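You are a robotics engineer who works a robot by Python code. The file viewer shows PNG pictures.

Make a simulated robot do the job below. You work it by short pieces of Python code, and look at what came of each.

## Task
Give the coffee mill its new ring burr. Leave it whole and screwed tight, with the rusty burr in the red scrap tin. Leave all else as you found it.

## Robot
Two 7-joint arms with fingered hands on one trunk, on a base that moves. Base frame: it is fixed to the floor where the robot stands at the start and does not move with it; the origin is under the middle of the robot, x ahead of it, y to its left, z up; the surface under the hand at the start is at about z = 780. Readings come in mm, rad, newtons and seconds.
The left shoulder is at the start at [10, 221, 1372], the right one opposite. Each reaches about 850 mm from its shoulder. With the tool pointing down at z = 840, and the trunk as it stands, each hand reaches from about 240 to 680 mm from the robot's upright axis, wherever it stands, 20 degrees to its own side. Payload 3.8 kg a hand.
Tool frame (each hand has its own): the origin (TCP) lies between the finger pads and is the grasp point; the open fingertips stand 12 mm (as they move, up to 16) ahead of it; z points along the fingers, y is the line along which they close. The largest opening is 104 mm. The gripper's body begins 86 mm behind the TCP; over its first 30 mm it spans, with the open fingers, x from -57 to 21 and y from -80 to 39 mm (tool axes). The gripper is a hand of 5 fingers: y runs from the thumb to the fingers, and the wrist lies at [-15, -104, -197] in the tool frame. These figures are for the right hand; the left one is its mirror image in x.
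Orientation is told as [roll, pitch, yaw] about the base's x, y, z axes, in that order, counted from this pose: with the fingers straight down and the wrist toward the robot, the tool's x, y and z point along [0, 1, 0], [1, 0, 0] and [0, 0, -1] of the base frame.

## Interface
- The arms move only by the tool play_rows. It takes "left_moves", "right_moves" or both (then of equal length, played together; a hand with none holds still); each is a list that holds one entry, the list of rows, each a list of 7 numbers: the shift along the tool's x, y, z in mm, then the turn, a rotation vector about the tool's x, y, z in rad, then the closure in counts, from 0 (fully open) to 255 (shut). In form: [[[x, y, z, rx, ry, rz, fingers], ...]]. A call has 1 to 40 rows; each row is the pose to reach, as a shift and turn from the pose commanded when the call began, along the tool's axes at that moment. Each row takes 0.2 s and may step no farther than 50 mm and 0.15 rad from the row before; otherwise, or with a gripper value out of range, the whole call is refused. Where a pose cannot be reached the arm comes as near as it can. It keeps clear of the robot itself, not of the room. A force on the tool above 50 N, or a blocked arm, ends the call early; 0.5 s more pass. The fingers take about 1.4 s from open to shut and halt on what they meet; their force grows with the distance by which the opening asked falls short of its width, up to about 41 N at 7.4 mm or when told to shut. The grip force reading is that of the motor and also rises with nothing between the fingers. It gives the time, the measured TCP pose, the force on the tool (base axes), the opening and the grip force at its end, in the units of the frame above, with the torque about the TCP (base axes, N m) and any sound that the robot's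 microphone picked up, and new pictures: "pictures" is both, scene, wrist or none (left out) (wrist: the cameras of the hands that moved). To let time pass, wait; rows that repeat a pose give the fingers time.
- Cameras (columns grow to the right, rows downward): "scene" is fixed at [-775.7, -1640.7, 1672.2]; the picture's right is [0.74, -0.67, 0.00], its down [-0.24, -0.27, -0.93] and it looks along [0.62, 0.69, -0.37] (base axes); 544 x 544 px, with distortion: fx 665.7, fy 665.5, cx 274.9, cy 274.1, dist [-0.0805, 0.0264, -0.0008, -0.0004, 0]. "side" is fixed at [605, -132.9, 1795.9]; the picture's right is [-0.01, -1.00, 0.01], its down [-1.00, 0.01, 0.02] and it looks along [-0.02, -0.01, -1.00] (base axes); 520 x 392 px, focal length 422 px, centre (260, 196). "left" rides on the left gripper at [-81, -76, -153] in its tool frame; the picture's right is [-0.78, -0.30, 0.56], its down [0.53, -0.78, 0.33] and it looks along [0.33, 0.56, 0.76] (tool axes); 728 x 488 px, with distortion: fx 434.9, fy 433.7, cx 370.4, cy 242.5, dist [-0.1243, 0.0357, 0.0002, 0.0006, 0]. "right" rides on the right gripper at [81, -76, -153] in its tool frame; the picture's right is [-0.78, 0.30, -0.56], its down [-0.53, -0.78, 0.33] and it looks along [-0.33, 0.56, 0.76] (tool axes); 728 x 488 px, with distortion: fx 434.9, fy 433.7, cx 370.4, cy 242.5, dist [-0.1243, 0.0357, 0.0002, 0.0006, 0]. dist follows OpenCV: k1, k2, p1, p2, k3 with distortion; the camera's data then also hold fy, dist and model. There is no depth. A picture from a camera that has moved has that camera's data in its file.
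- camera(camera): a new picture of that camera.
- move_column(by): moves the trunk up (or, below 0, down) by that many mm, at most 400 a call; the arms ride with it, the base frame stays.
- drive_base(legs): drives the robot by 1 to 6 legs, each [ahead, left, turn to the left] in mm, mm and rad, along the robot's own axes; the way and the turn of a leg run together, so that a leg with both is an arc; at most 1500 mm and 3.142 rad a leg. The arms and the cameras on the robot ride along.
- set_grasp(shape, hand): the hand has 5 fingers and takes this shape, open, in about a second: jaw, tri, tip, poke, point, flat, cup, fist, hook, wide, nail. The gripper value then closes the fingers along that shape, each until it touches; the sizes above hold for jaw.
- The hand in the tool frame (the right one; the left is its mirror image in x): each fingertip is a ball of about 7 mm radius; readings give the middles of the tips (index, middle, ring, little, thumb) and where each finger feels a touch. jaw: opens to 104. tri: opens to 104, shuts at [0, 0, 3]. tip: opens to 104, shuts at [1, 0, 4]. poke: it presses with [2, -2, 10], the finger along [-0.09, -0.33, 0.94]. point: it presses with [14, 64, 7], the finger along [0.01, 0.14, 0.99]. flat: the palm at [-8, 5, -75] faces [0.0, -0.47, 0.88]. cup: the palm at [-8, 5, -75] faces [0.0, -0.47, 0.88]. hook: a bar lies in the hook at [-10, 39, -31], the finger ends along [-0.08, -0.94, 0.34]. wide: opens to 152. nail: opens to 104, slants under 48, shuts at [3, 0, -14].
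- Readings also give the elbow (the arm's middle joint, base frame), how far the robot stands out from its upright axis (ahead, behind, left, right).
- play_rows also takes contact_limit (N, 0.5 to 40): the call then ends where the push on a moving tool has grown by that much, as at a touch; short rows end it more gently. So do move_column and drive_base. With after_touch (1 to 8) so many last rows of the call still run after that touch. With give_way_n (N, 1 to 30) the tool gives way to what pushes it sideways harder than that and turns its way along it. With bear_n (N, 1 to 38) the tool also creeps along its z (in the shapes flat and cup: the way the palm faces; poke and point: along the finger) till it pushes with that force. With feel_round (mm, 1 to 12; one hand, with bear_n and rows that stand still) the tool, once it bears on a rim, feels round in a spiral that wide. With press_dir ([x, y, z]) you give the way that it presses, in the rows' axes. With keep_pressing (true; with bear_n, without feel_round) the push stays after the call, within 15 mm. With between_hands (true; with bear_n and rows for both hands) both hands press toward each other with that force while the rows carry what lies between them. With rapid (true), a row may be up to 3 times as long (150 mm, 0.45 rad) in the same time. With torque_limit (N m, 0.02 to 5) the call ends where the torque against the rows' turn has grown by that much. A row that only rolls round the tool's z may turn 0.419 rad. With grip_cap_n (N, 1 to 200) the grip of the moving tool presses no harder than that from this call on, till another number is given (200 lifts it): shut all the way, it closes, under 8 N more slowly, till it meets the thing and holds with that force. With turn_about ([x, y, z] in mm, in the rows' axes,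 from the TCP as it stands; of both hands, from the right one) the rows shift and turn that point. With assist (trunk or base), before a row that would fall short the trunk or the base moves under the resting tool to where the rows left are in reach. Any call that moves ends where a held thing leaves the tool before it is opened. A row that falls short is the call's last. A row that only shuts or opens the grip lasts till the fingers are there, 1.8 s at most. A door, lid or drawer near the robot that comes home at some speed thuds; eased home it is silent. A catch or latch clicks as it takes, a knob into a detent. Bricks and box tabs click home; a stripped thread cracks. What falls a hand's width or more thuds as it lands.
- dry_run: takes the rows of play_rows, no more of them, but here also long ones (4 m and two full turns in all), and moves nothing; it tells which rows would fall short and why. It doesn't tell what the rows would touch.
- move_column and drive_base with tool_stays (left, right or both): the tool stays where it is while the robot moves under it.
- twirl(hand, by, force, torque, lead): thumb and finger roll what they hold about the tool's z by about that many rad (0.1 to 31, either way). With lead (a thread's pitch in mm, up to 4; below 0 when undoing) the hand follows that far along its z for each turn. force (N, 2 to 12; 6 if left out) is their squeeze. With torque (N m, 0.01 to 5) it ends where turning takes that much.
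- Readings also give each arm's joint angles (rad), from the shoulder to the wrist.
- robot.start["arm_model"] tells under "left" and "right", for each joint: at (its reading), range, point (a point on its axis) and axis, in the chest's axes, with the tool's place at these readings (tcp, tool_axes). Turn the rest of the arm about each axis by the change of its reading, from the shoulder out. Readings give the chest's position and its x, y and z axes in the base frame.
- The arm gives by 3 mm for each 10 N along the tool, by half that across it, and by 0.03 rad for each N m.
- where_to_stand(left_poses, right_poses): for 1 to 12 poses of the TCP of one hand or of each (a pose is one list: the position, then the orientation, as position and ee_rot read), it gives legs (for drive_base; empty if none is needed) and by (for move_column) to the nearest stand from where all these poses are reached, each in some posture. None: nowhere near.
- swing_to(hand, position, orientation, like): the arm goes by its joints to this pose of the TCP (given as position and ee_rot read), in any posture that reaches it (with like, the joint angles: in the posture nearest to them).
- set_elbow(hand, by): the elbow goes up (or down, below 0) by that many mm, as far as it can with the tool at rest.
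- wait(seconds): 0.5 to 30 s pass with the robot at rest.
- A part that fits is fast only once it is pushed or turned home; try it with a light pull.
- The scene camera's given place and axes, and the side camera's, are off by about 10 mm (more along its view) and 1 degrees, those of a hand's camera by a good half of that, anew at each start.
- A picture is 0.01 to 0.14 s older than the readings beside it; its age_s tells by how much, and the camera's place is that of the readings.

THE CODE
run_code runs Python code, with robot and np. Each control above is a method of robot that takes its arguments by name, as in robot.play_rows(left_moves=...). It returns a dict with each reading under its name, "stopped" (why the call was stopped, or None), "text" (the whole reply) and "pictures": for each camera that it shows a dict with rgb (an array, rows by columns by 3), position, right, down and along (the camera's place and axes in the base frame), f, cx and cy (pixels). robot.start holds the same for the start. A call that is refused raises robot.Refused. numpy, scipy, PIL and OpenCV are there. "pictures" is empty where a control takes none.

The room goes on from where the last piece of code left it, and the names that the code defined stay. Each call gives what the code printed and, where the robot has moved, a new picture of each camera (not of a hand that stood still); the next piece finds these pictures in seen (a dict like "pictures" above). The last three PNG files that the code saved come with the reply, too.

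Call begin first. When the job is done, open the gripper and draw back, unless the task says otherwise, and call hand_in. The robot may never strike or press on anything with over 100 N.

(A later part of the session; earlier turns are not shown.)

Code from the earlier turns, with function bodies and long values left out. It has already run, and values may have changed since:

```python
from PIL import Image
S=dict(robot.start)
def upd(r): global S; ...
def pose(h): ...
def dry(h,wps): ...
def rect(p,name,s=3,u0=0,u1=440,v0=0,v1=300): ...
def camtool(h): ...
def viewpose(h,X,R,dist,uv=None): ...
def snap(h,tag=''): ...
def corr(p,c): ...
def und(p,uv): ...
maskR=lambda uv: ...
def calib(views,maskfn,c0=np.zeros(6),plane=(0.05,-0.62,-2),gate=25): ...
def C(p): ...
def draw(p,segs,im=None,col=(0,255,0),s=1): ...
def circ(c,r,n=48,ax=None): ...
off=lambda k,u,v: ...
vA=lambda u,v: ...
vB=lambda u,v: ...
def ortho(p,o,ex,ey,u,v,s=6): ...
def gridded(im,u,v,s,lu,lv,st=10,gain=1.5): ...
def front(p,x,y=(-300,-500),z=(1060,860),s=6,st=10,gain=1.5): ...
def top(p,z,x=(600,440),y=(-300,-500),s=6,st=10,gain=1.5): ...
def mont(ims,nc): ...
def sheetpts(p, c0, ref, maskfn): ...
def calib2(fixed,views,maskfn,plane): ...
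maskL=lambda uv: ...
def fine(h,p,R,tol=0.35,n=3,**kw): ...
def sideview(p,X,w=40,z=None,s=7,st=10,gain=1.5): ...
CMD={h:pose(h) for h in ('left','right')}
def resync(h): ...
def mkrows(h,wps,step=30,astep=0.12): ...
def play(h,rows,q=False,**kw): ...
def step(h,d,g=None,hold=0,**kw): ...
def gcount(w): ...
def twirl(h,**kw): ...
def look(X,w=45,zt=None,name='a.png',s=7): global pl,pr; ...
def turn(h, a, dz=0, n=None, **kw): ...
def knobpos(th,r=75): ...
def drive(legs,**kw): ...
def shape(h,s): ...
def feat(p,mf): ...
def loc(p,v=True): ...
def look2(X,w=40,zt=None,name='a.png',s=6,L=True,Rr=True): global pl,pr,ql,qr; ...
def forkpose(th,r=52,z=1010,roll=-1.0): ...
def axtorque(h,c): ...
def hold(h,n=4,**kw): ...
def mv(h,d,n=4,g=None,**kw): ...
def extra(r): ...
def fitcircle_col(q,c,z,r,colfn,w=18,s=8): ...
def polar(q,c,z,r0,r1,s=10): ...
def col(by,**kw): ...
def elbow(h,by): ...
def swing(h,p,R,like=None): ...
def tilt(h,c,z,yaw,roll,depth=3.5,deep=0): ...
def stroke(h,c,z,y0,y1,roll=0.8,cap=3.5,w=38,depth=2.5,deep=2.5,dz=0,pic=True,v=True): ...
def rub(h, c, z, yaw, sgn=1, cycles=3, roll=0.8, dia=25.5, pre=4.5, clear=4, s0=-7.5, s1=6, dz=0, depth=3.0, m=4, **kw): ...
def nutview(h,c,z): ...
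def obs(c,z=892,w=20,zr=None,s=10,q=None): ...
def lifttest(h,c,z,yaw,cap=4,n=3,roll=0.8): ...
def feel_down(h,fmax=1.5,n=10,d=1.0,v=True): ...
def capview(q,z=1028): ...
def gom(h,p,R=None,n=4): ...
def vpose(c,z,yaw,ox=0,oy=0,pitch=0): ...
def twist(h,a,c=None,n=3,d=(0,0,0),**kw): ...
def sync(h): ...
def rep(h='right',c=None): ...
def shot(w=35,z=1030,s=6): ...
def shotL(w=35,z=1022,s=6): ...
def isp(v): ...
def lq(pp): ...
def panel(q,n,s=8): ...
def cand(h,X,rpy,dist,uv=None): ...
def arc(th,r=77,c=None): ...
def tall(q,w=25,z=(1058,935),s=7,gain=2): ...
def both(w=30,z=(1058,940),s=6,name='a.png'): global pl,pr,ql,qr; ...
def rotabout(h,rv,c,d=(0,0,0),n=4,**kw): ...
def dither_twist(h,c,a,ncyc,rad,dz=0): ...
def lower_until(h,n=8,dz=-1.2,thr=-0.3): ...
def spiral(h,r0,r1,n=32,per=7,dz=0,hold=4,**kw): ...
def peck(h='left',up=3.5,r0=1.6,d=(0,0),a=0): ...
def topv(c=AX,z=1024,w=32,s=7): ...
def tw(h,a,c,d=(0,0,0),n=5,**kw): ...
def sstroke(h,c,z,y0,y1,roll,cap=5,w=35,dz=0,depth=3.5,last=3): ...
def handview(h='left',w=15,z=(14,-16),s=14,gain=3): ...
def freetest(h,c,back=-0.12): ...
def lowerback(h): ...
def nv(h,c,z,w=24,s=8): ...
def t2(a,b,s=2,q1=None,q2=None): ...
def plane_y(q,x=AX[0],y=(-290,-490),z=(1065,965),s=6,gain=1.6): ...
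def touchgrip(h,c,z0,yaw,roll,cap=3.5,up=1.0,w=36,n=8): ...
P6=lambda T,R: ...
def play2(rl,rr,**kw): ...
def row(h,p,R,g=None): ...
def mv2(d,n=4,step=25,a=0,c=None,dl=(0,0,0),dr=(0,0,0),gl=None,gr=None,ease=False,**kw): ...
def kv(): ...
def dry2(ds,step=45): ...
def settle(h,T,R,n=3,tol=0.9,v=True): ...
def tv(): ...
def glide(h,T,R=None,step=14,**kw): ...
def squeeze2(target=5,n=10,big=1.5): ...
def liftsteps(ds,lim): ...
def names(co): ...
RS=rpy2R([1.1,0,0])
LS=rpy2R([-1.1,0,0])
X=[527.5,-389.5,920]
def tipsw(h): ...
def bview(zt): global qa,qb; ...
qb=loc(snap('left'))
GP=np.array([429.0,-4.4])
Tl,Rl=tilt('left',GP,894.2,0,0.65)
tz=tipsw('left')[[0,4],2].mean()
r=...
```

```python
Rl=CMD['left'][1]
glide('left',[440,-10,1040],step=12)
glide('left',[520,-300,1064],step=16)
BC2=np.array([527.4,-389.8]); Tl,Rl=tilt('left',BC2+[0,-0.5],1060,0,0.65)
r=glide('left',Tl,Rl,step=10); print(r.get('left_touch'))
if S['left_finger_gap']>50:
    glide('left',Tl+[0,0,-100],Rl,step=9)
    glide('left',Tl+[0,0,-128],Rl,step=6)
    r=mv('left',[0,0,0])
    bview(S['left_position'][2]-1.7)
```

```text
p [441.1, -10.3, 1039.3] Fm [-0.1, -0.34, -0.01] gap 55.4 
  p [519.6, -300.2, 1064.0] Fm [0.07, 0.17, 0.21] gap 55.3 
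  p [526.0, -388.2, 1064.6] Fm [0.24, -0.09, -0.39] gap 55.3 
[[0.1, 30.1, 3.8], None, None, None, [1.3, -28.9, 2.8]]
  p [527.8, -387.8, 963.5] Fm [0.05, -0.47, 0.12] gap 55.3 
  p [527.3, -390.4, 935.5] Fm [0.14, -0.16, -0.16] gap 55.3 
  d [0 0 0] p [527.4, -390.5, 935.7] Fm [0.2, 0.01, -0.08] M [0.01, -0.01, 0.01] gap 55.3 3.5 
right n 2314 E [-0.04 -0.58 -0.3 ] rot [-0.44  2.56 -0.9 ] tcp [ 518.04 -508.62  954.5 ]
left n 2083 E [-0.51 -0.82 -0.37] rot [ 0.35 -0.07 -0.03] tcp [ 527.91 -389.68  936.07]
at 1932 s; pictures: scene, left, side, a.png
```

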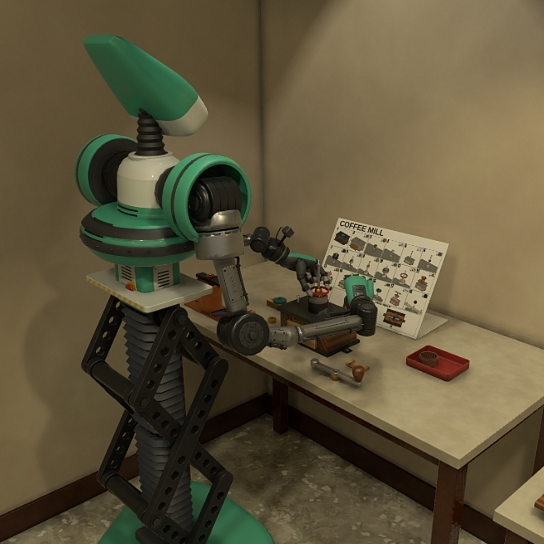

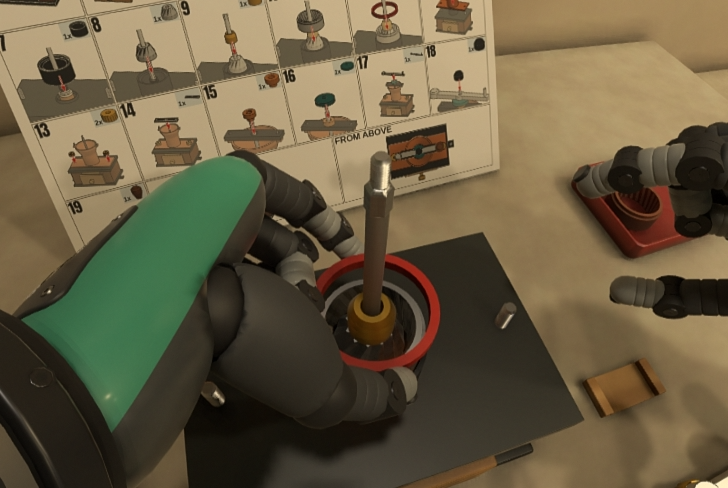

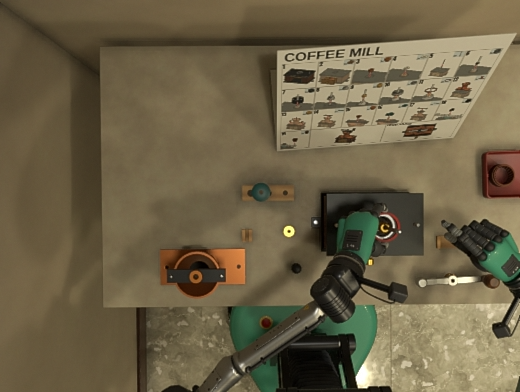

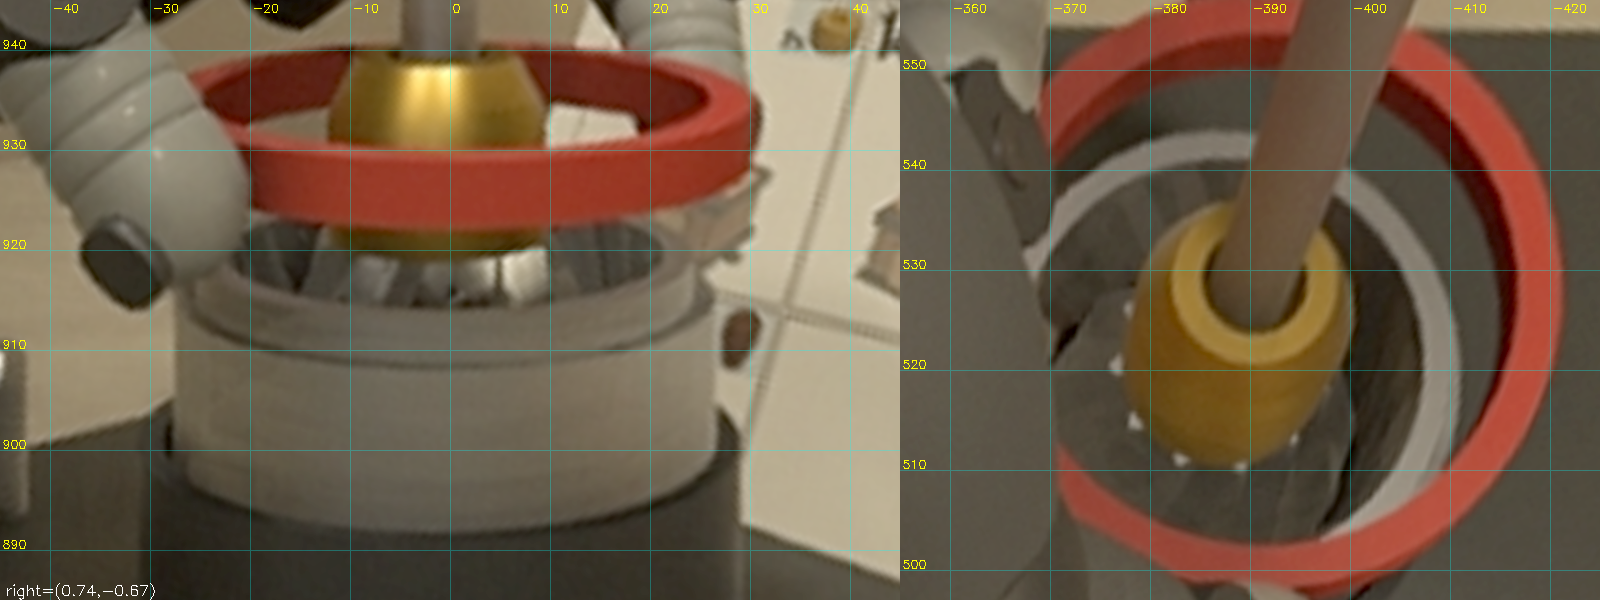

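```python
print(CMD['left'][0])
settle('left',np.array([527.1,-389.0,927.5]),Rl,tol=0.7,n=4)
r=mv('left',[0,0,0])
bview(S['left_position'][2]-0.7)
```

```text
[ 527.38 -389.34  935.21]
t=1932.7 left p=[526.8, -389.1, 928.1] rot=[-0.648, 0.001, -0.002] F=[-0.1, 0.0, -0.4] M=[-0.01, 0.01, -0.01] gap=55.3 gf=3.7 stop=None
  d [0 0 0] p [526.9, -389.1, 927.6] Fm [-0.11, 0.18, 0.09] M [0.01, 0.0, 0.0] gap 55.3 3.8 
right n 2376 E [-0.03 -0.64 -0.32] rot [-0.35  2.71 -0.87] tcp [ 518.03 -508.56  954.52]
left n 1921 E [-0.11  0.31 -0.  ] rot [-0.37  1.11 -1.37] tcp [ 527.01 -389.41  927.6 ]
at 1934 s; pictures: scene, left, side, a.png
```

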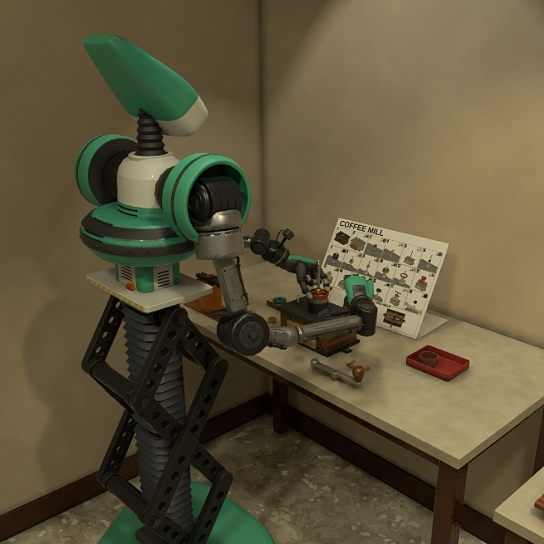

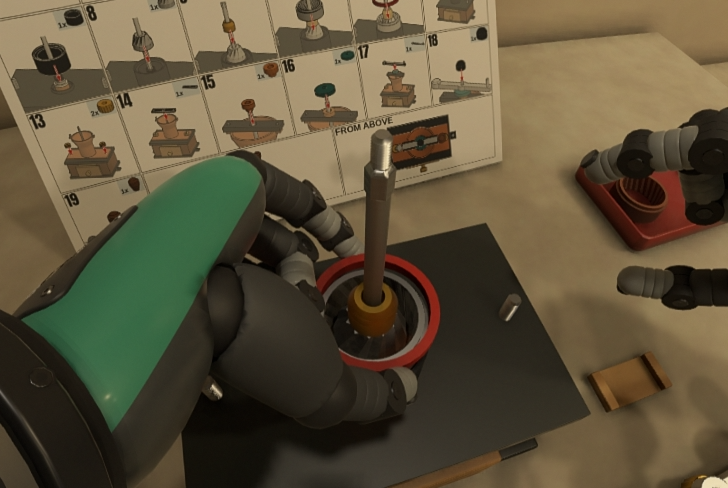

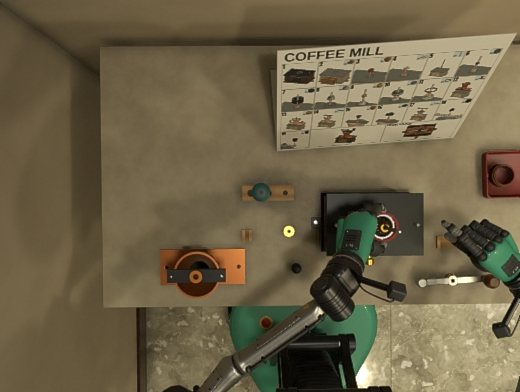

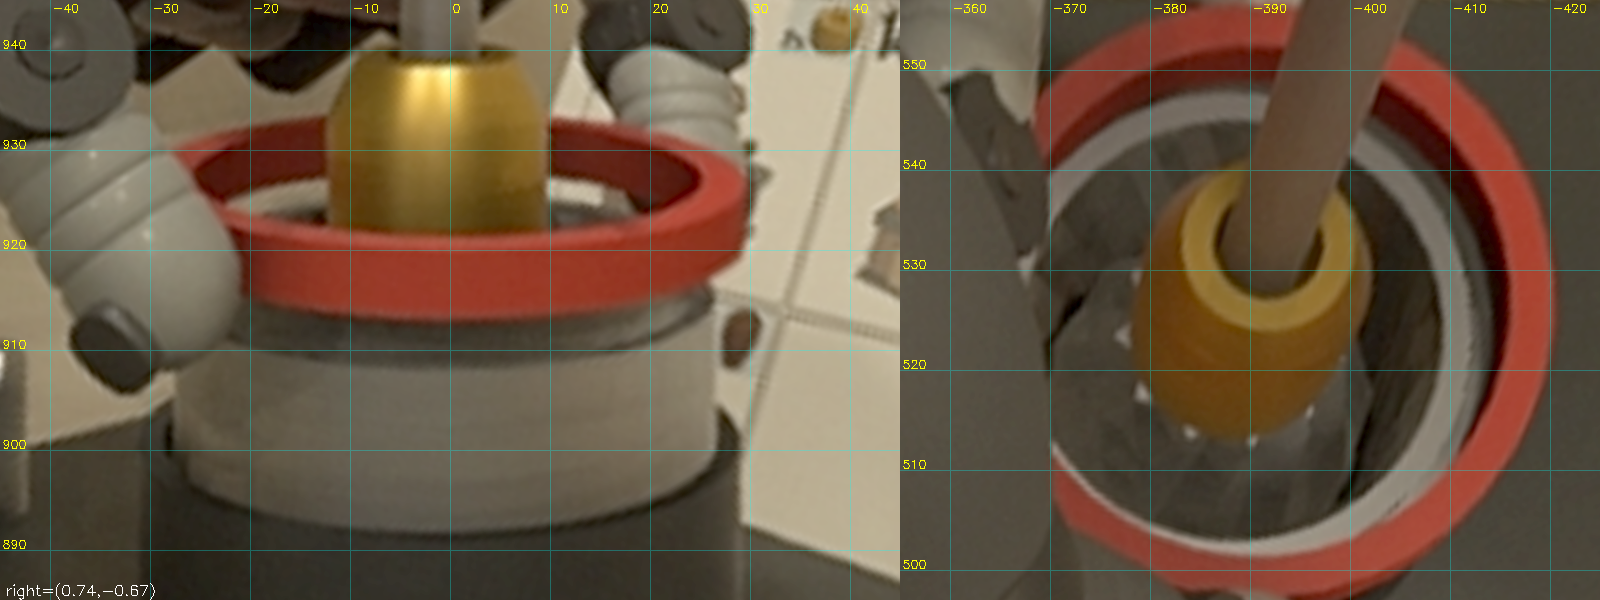

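```python
r=mv('left',[0.3,0.5,-1.5])
for i in range(8):
    if r['left_mean force'][2]>0.6 or S['left_position'][2]<920.3: break
    r=mv('left',[0,0,-1.1])
bview(921)
```

```text
d [ 0.3  0.5 -1.5] p [527.0, -387.9, 925.1] Fm [-0.11, -0.21, -0.51] M [-0.01, -0.02, -0.03] gap 55.3 3.8 
  d [ 0.   0.  -1.1] p [527.1, -387.3, 924.3] Fm [-0.23, -0.23, -0.15] M [-0.02, 0.0, 0.01] gap 55.3 3.3 
  d [ 0.   0.  -1.1] p [527.1, -387.3, 923.1] Fm [-0.01, 0.01, 0.13] M [0.0, 0.03, 0.0] gap 55.3 3.1 
  d [ 0.   0.  -1.1] p [528.2, -387.3, 922.5] Fm [0.15, 0.25, -0.34] M [-0.01, -0.01, 0.0] gap 55.3 2.8 
  d [ 0.   0.  -1.1] p [527.9, -386.8, 921.9] Fm [-0.09, -0.06, -0.26] M [0.02, 0.03, 0.02] gap 55.3 3.4 
  d [ 0.   0.  -1.1] p [527.0, -386.8, 920.9] Fm [-0.03, -0.11, 1.25] M [0.0, -0.01, 0.05] gap 55.3 3.0 
right n 2401 E [-0.01 -0.62 -0.47] rot [-0.61  2.94 -1.03] tcp [ 517.91 -508.58  954.77]
left n 1838 E [-0.79 -1.1  -0.21] rot [-1.19  0.39  0.18] tcp [ 527.79 -385.7   921.11]
at 1939 s; pictures: scene, left, side, a.png
```

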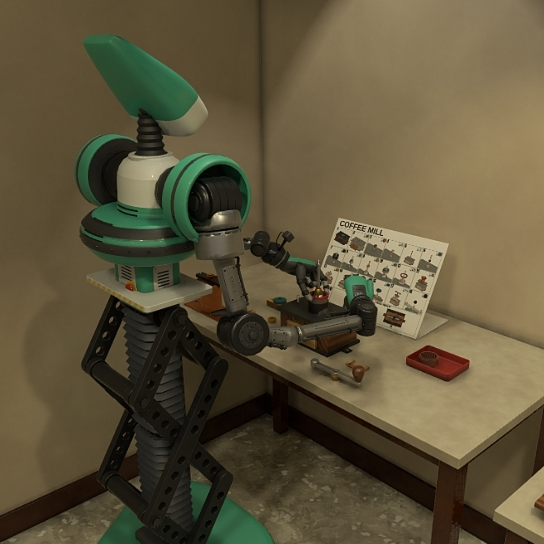

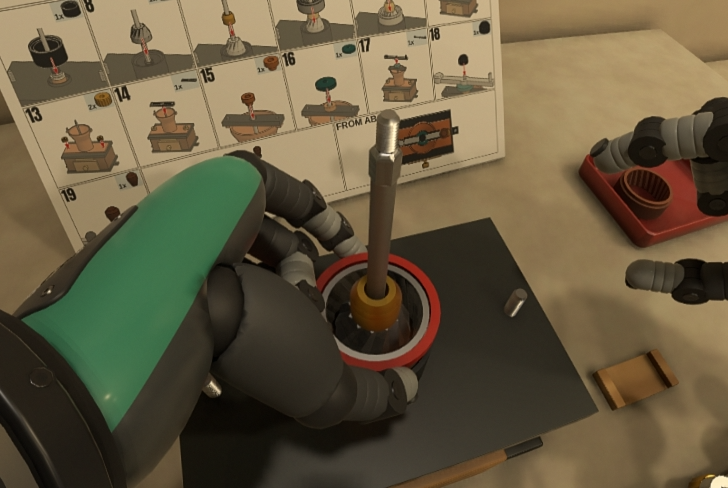

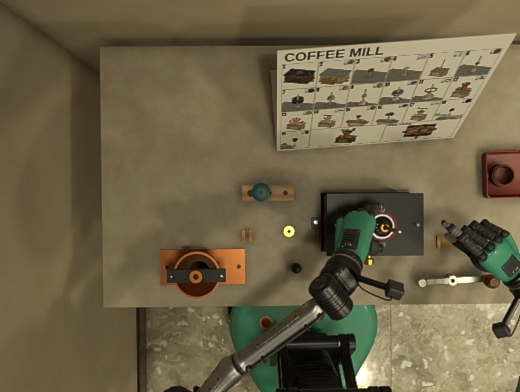

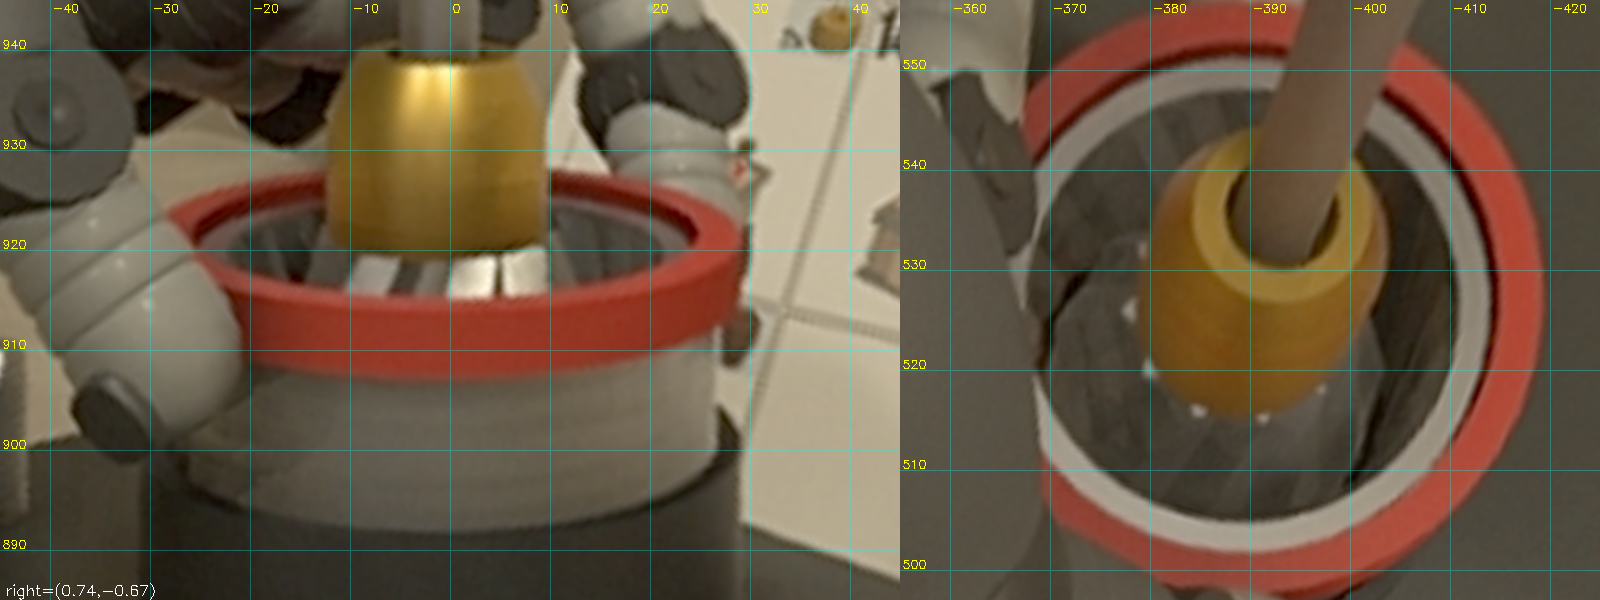

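```python
r=mv('left',[0,0,0.2],g=gcount(72),n=4)
r=mv('left',[0,0,12],n=2)
glide('left',CMD['left'][0]+[0,45,25],step=10)
Tl,Rl=cand('left',X,[0,-0.95,-0.85],270)
glide('left',[520,-275,990],step=12); glide('left',Tl+[0,0,40],Rl,step=12); glide('left',Tl+[0,0,12],Rl,step=12)
qa=loc(snap('right')); qb=loc(snap('left'))
Image.fromarray(np.hstack([sideview(qa,X,45,z=(1035,865),s=7),sideview(qb,X,45,z=(1035,865),s=7)])).save('/tmp/a.png')
```

```text
d [0.  0.  0.2] p [527.2, -386.6, 920.5] Fm [-0.02, 0.12, 0.06] M [0.0, -0.03, 0.01] gap 75.1 0.0 
  d [ 0  0 12] p [526.8, -386.9, 931.9] Fm None M [-0.01, 0.02, 0.0] gap 75.1 0.0 
  p [527.4, -341.1, 957.2] Fm [-0.23, -0.15, 0.1] gap 75.1 
left [0, -0.95, -0.85] TCP [ 520. -268.  946.] cam [ 348. -195.  973.] az 47 el 11
  p [519.8, -275.6, 989.6] Fm [-0.07, 0.15, 0.18] gap 75.1 
  p [520.0, -269.5, 986.2] Fm [-0.22, -0.05, -0.02] gap 75.1 
  p [519.4, -268.0, 956.6] Fm [0.06, -0.24, -0.05] gap 75.1 
right n 2473 E [-0.15 -0.54 -0.53] rot [-0.62  3.17 -0.55] tcp [ 518.05 -508.66  954.83]
left n 1929 E [ 1.56 -0.22  0.08] rot [-0.82  1.34 -0.82] tcp [ 517.84 -267.78  956.52]
at 1950 s; pictures: scene, left, side, a.png
```

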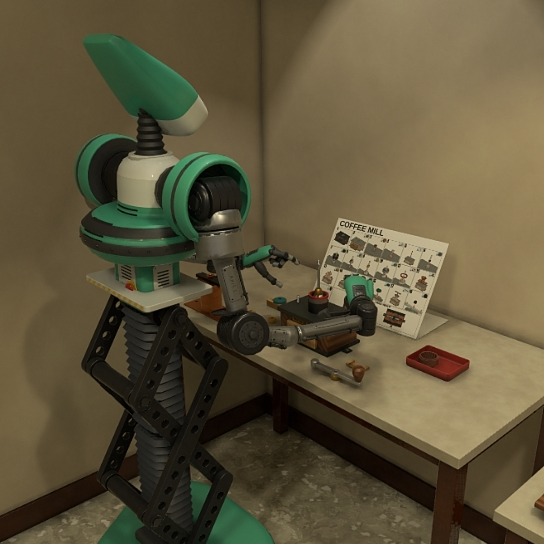

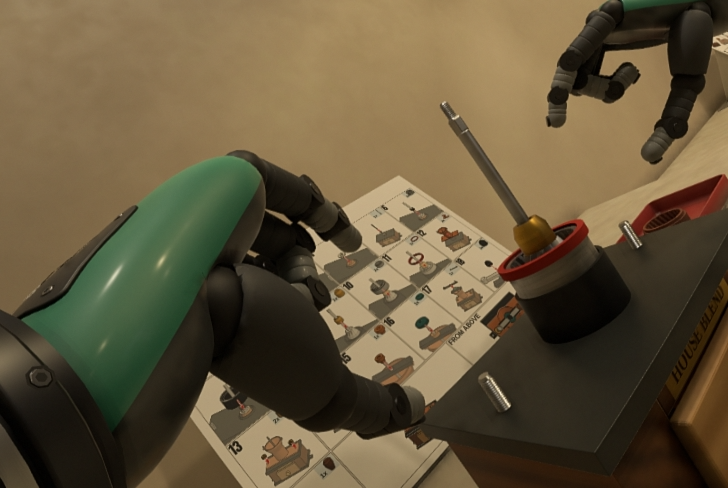

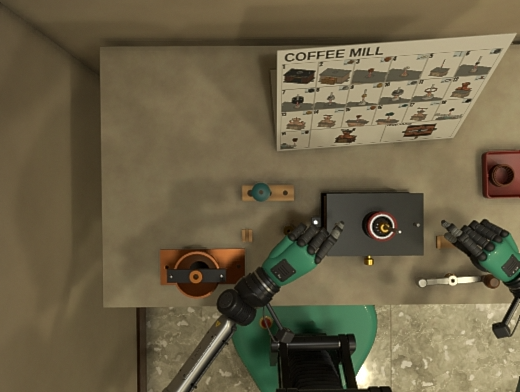

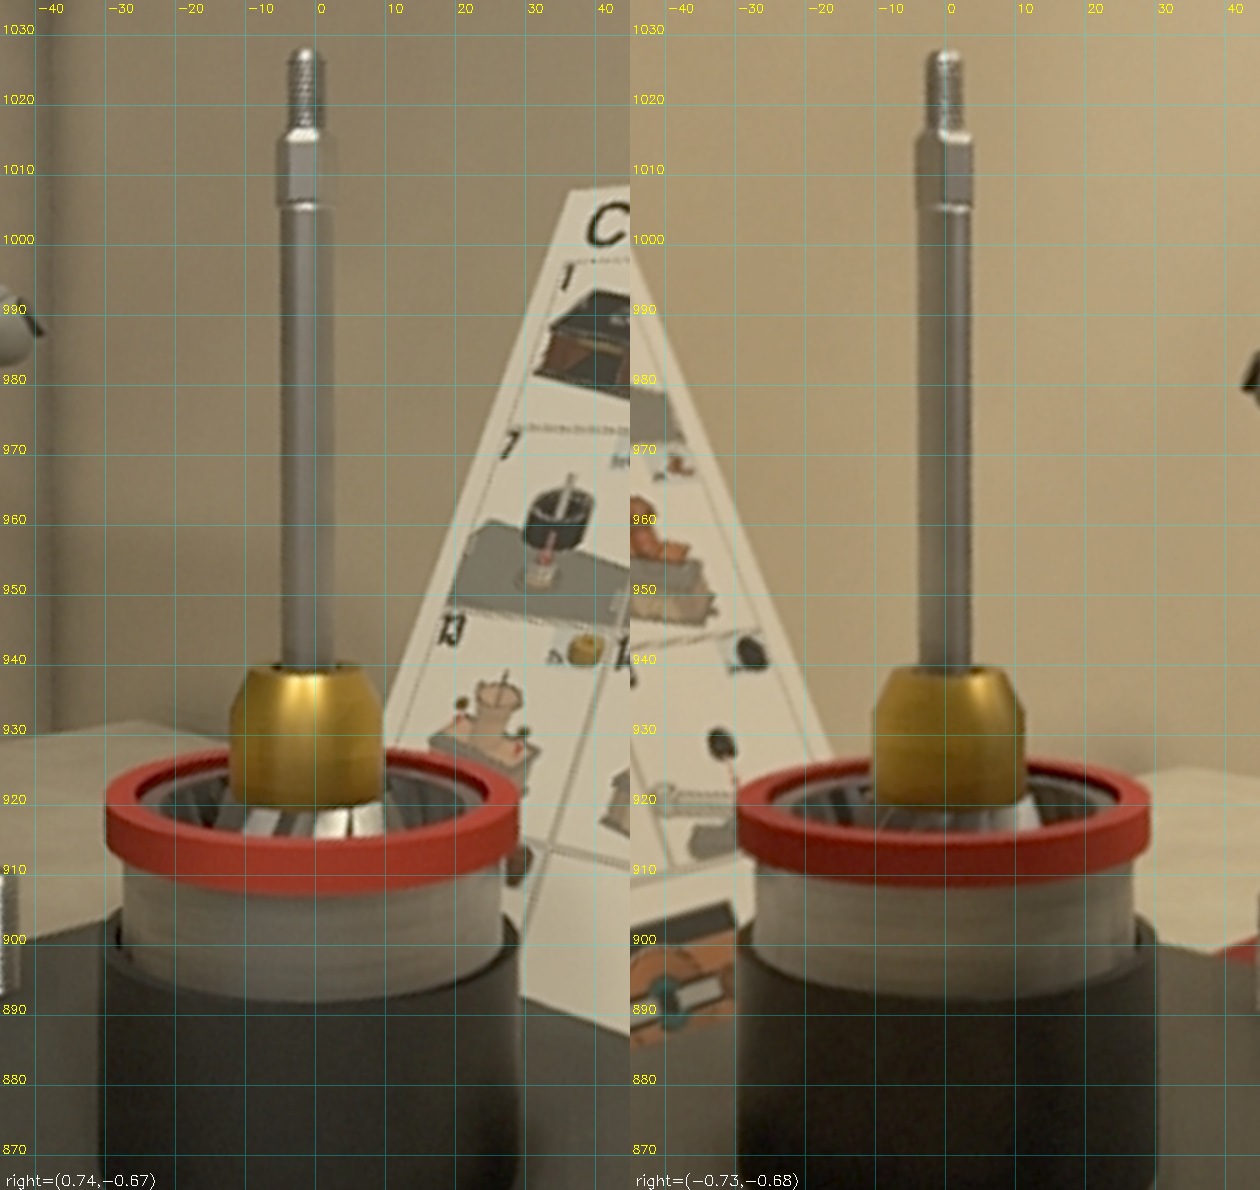

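```python
glide('left',[510,-250,1030],step=15)
glide('left',[470,-60,1050],LS,step=18)
glide('left',[428.5,75,990],LS,step=18)
glide('right',[515,-530,1030],step=15)
glide('right',[480,-520,1110],RS,step=15)
print(S['right_elbow'],S['right_joint angles'])
dry('right',[([432,-360,1115],RS),([428,-85,1100],RS),([428,-82,990],RS),([428,-82,860],RS),([428,-36,850],RS)])
```

```text
p [510.0, -249.8, 1030.2] Fm [0.04, -0.37, 0.19] gap 75.1 
  p [470.5, -61.3, 1048.9] Fm [-0.13, -0.31, -0.1] gap 75.1 
  p [427.5, 76.2, 988.7] Fm [0.19, 0.04, 0.11] gap 75.1 
  p [514.3, -531.6, 1028.5] Fm [-0.3, 0.01, 0.63] gap 60.0 
  p [480.6, -519.5, 1110.2] Fm [0.07, -0.26, -0.31] gap 60.0 
[57.2, -721.0, 1094.8] [-0.138, 0.73, 0.265, 2.021, 1.639, -1.023, 0.429]
every row is in reach
right fingertips at the last pose, as now bent (base frame): [[466.0, -33.0, 848.0], [425.0, -83.0, 864.0], [422.0, -97.0, 853.0], [421.0, -108.0, 846.0], [391.0, -34.0, 849.0]]
at 1965 s; pictures: scene, right, left, side
```

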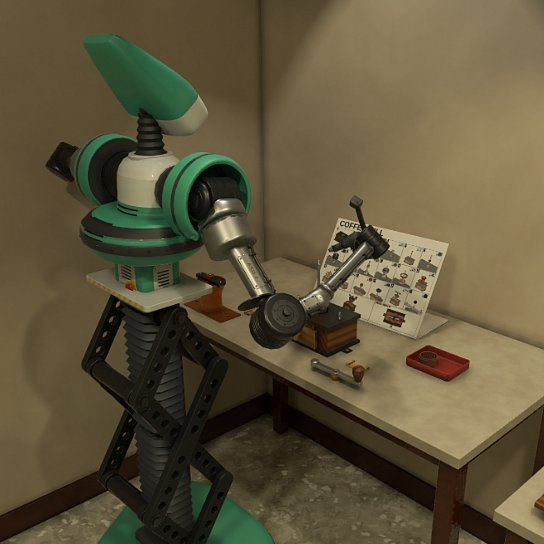

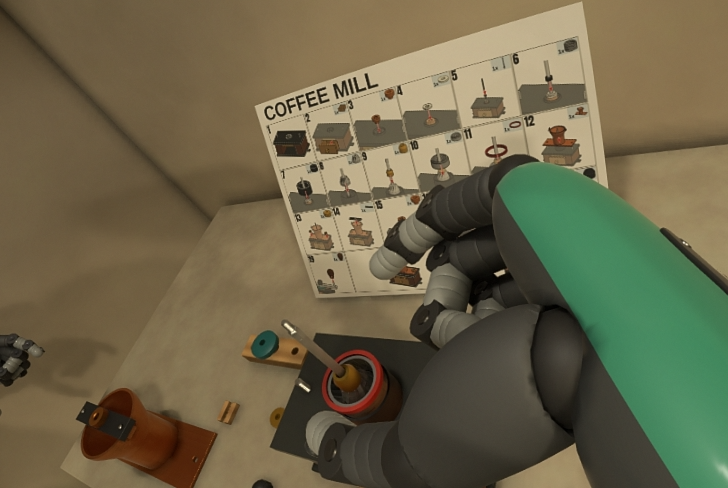

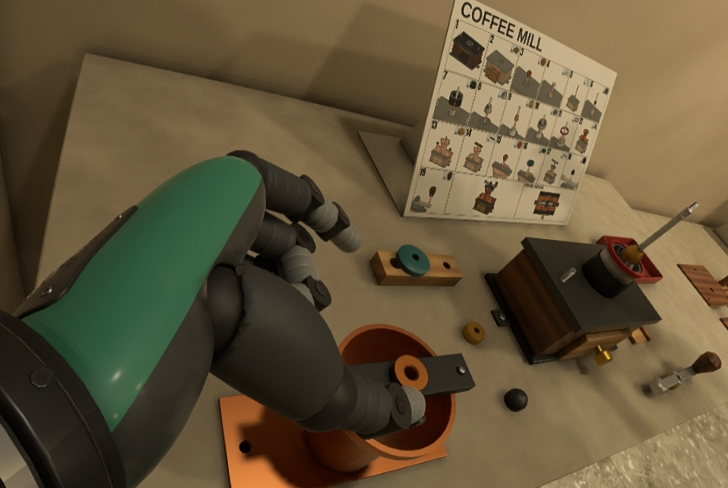

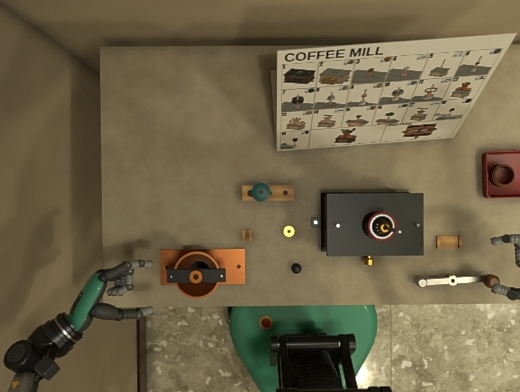

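```python
print(S['left_elbow'],S['left_joint angles'])
dz=1075-S['left_elbow'][2]
if dz<-30:
    r=upd(robot.set_elbow(hand='left',by=float(dz))); resync('left'); print(S['left_elbow'],S['left_joint angles'])
glide('right',[432,-360,1115],RS,step=18); glide('right',[428,-85,1100],RS,step=18); glide('right',[428,-84,990],RS,step=18)
play2([[0,0,0,0,0,0,gcount(52)]]*4,[[0,0,0,0,0,0,gcount(52)]]*4)
print(S['right_elbow'],S['left_finger_gap'],S['right_finger_gap'])
qa=loc(snap('right')); qb=loc(snap('left'))
Image.fromarray(np.vstack([top(qb,784,(485,375),(115,-125),5),top(qa,784,(485,375),(115,-125),5)])).save('/tmp/a.png')
```

```text
[83.7, 212.0, 1287.1] [0.52, 1.573, -1.255, 1.532, 0.199, 0.855, 2.154]
[83.7, 212.0, 1287.1] [0.52, 1.573, -1.255, 1.532, 0.199, 0.855, 2.154]
  p [432.3, -360.3, 1116.4] Fm [0.3, -0.04, -0.01] gap 60.0 
  p [428.7, -84.5, 1100.5] Fm [0.08, 0.42, 0.2] gap 60.0 
  p [428.2, -83.5, 988.9] Fm [-0.18, 0.24, -0.27] gap 60.0 
[142.1, -538.2, 1026.1] 52.1 51.9
right n 520 E [-0.79  0.15  0.69] rot [-0.81 -0.05  0.74] tcp [429.09 -83.75 988.41]
left n 882 E [-0.36 -1.77  0.34] rot [-0.35  0.48 -1.04] tcp [427.96  78.17 988.16]
at 1975 s; pictures: scene, right, left, side, a.png
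```

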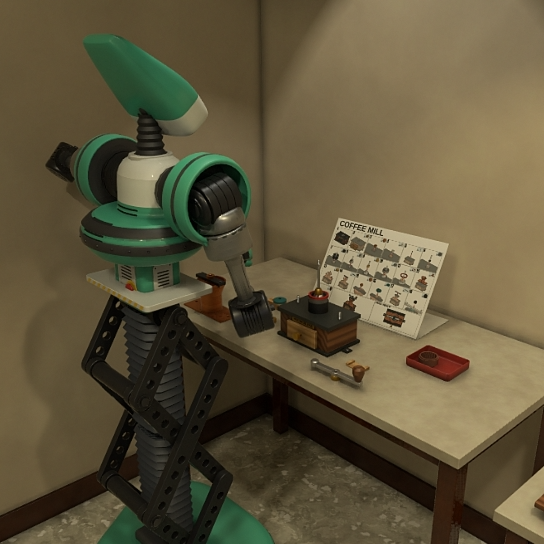

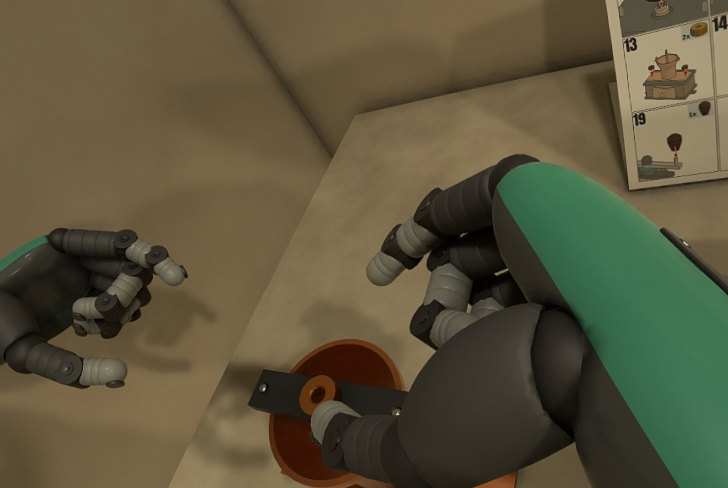

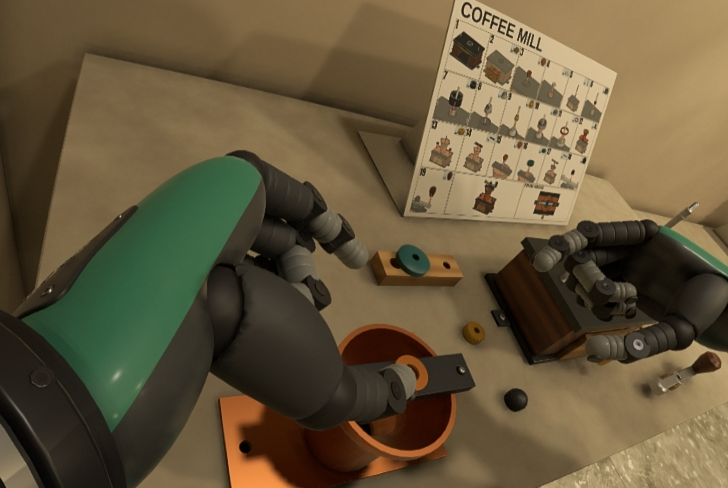

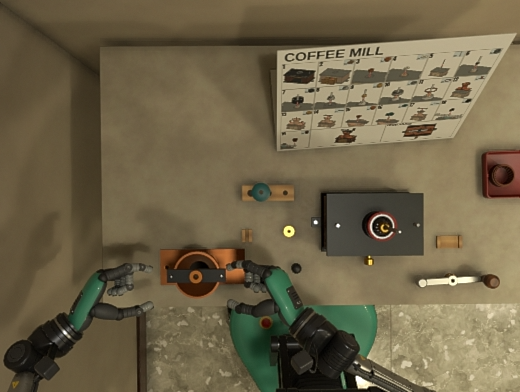

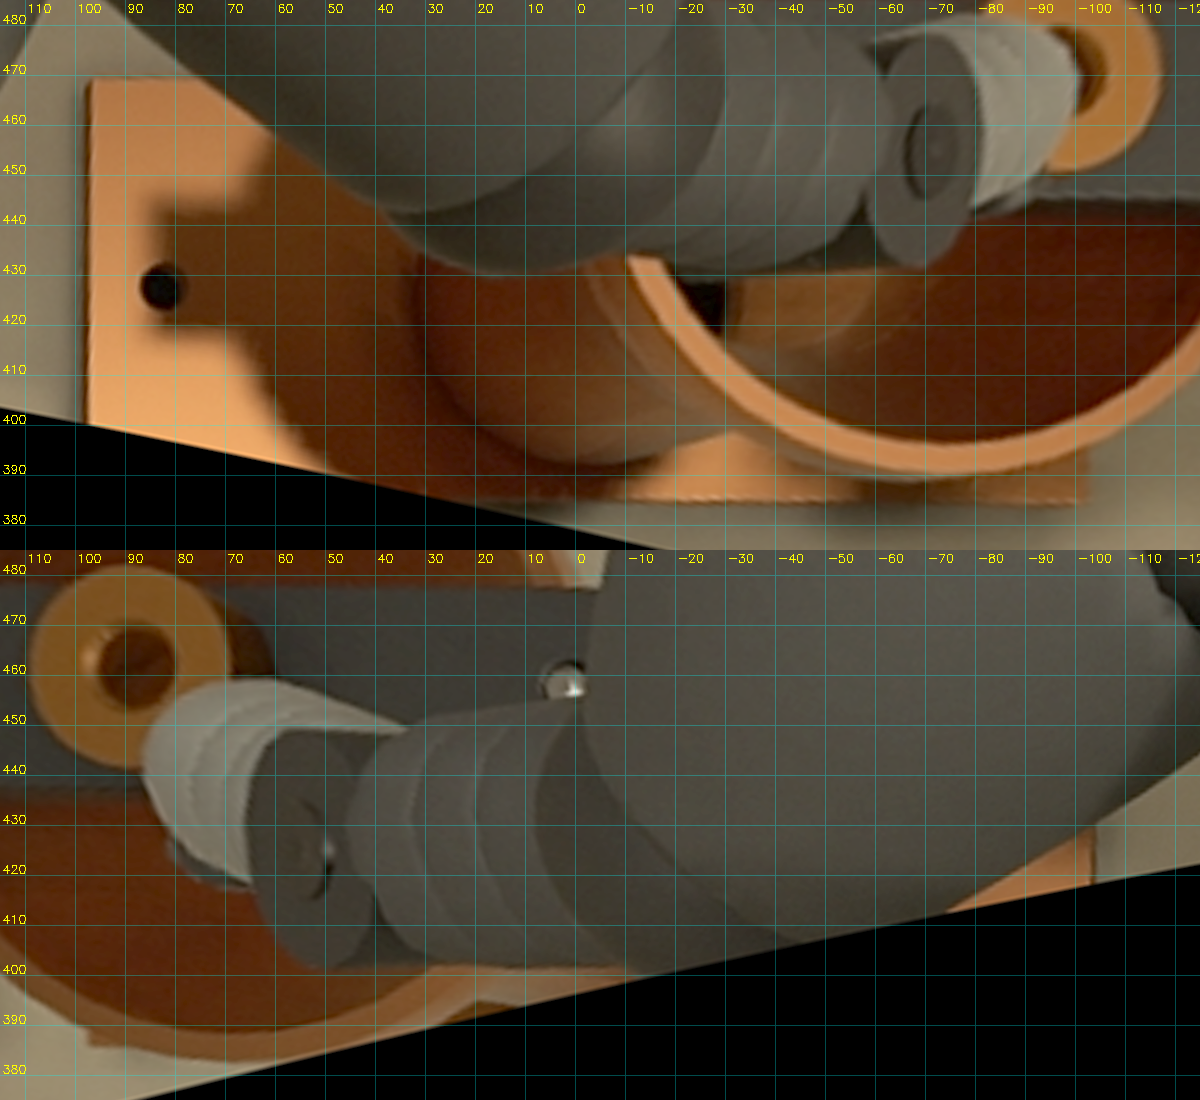

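```python
print(r['text'][-400:])
dry('left',[([428,75,852],LS),([428,27,850],LS),([428,27,1124],LS),([431,-298,1124],LS),([527,-358,1124],LS),([527,-358,944],LS)])
r_=None
```

```text
5.8, -7.5, -62.8], [-0.3, -37.4, 3.0]]
right_joint angles: [-0.138, 0.73, 0.265, 2.021, 1.639, -1.023, 0.429]
right_elbow: [57.2, -721.0, 1094.8]
trunk travel left (down, up): [-378.0, 78.0]
robot x, y, heading: [48.8, -297.9, 0.005]
stands out: [486.0, 335.0, 613.0, 491.0]
chest position: [24.0, -298.6, 1309.8]
chest axes: [[0.9998, 0.0017, -0.0173], [-0.0017, 1.0, 0.0], [0.0173, 0.0001, 0.9999]]
left hand would fall short: row 21, 22, 23, 24, 25, 26, 27, 28 (row 21: joint 1, 7 at its end (1 is at the shoulder); short by 21.0 mm and 0.017 rad; the last pose is in reach with the trunk moved by -100.0 mm; with assist the robot looks for a place from which the rows are in reach)
left fingertips at the last pose, as now bent (base frame): [[560.0, -363.0, 942.0], [523.0, -313.0, 957.0], [520.0, -299.0, 947.0], [519.0, -288.0, 940.0], [493.0, -362.0, 943.0]]
at 1975 s; pictures: scene, side
```

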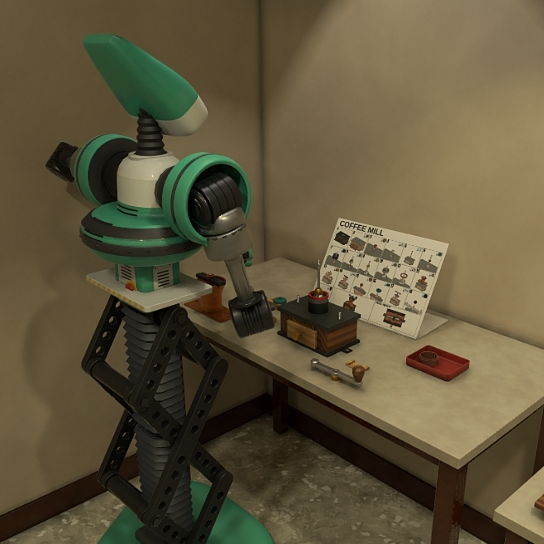

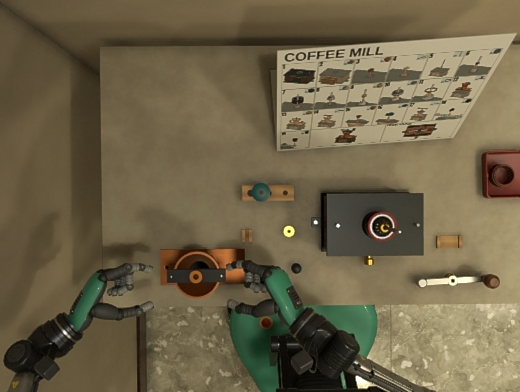

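```python
glide('right',[428,-85,1100],RS,step=18); glide('right',[432,-420,1115],RS,step=20)
glide('left',[470,10,1160],LS,step=18)
print(S['left_joint angles'])
swing('left',[470,10,1160],LS,like=[-0.253,0.747,0.665,1.78,1.894,-1.374,0.168])
print(S['left_elbow'])
dry('left',[([428,75,990],LS),([428,75,852],LS),([428,27,850],LS),([428,27,1124],LS),([431,-298,1124],LS),([527,-358,1124],LS),([527,-358,944],LS)])
```

```text
p [428.8, -86.4, 1099.6] Fm [0.18, -0.51, 0.62] gap 52.1 
  p [432.2, -420.4, 1116.7] Fm [0.18, -0.05, 0.14] gap 52.1 
  p [470.3, 9.5, 1160.4] Fm [0.01, -0.14, -0.39] gap 52.1 
[0.574, 1.785, -0.888, 1.899, -0.075, 0.653, 2.735]
t=1986.6 left p=[468.6, 10.3, 1160.1] rot=[-1.104, 0.003, 0.0] F=[-0.6, -0.9, 0.3] M=[0.01, -0.05, -0.02] gap=52.1 gf=0.0 stop=None
[1.002, 1.784, -1.182, 1.923, 2.883, -0.693, -0.208]
[45.3, 213.5, 1308.7]
left hand would fall short: row 5, 6, 7, 8, 9, 10, 11, 12, 13, 14 (row 5: joint 3, 5 at its end (1 is at the shoulder); short by 21.0 mm and 0.0 rad; another posture of the arm reaches the last pose; with assist the robot looks for a place from which the rows are in reach)
left fingertips at the last pose, as now bent (base frame): [[562.0, -361.0, 941.0], [525.0, -312.0, 956.0], [522.0, -297.0, 945.0], [521.0, -287.0, 938.0], [495.0, -360.0, 941.0]]
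at 1987 s; pictures: scene, right, left, side
```

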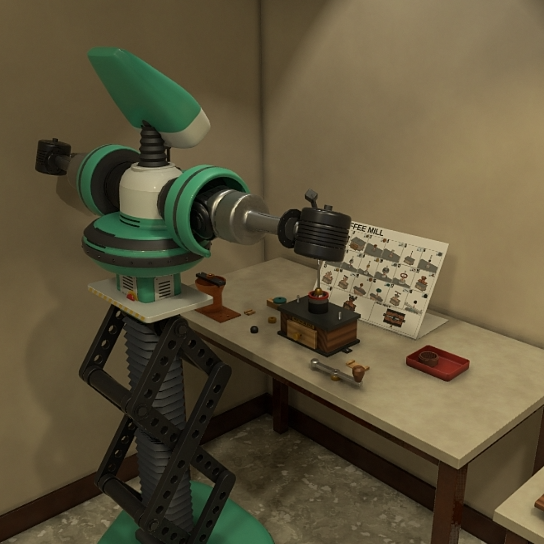

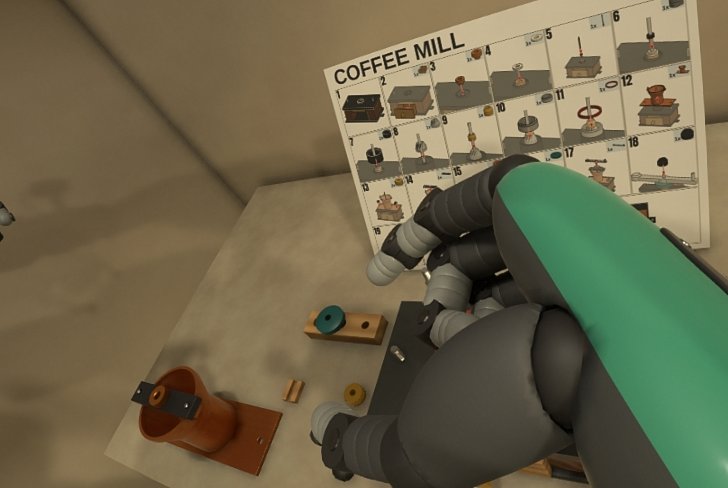

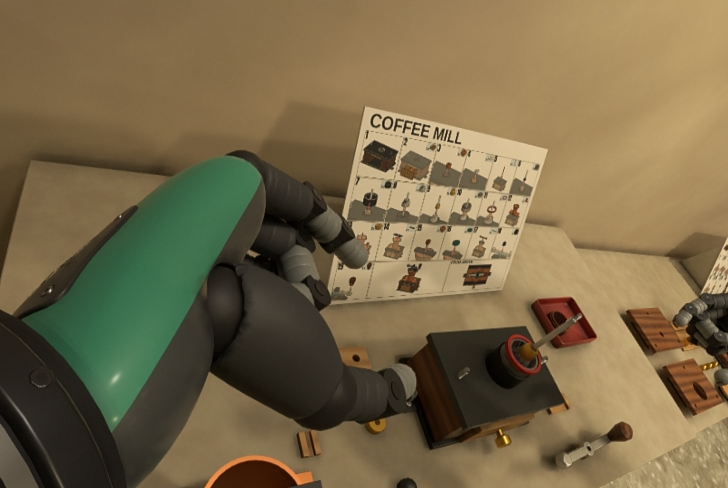

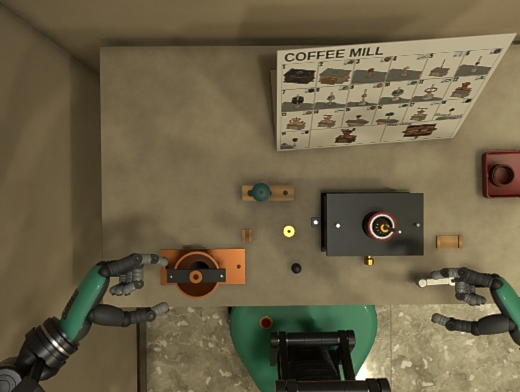

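```python
print(S['chest position'],S['chest axes'],S['right_position'],S['right_elbow'],S['right_joint angles'])
resync('right')
for h in('left','right'):
    r=upd(robot.set_elbow(hand=h,by=-220)); resync(h); extra(r); print(h,S[h+'_position'],S[h+'_elbow'],S[h+'_joint angles'])
resync('left')
print(S['chest position'],S['chest axes'])
dry('left',[([428,75,990],LS),([428,75,852],LS),([428,27,850],LS),([428,27,1124],LS),([431,-298,1124],LS),([527,-358,1124],LS),([527,-358,944],LS)])
dry('right',[([428,-85,1100],RS),([428,-82,852],RS),([428,-36,850],RS),([428,-36,1124],RS),([431,-361,1124],RS),([527,-421,1124],RS),([527,-421,944],RS)])
```

```text
[26.9, -297.9, 1281.5] [[0.9995, 0.0017, -0.0305], [-0.0017, 1.0, -0.0001], [0.0305, 0.0002, 0.9995]] [432.1, -420.0, 1116.8] [95.5, -809.5, 1288.2] [0.223, 1.641, -0.532, 2.386, 1.789, -0.105, 0.836]
  >> left hand out of reach, approached as far as the arm can: row 1
left [468.8, 10.3, 1159.9] [43.0, 212.3, 1310.6] [1.0, 1.782, -1.182, 1.922, 2.88, -0.693, -0.206]
  >> right hand out of reach, approached as far as the arm can: row 1
right [431.9, -420.2, 1116.7] [95.5, -809.5, 1288.2] [0.223, 1.641, -0.532, 2.386, 1.789, -0.105, 0.838]
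[26.8, -298.0, 1281.5] [[0.9995, 0.0017, -0.0304], [-0.0017, 1.0, 0.0], [0.0304, 0.0001, 0.9995]]
left hand would fall short: row 5, 6, 7, 8, 9, 10, 11, 12, 13, 14 (row 5: joint 3, 5 at its end (1 is at the shoulder); short by 21.0 mm and 0.0 rad; another posture of the arm reaches the last pose; with assist the robot looks for a place from which the rows are in reach)
left fingertips at the last pose, as now bent (base frame): [[562.0, -361.0, 941.0], [525.0, -312.0, 956.0], [522.0, -297.0, 946.0], [521.0, -287.0, 939.0], [495.0, -360.0, 941.0]]
every row is in reach
right fingertips at the last pose, as now bent (base frame): [[560.0, -417.0, 942.0], [523.0, -466.0, 957.0], [520.0, -481.0, 946.0], [519.0, -492.0, 938.0], [493.0, -417.0, 942.0]]
at 1992 s; pictures: scene, side
```

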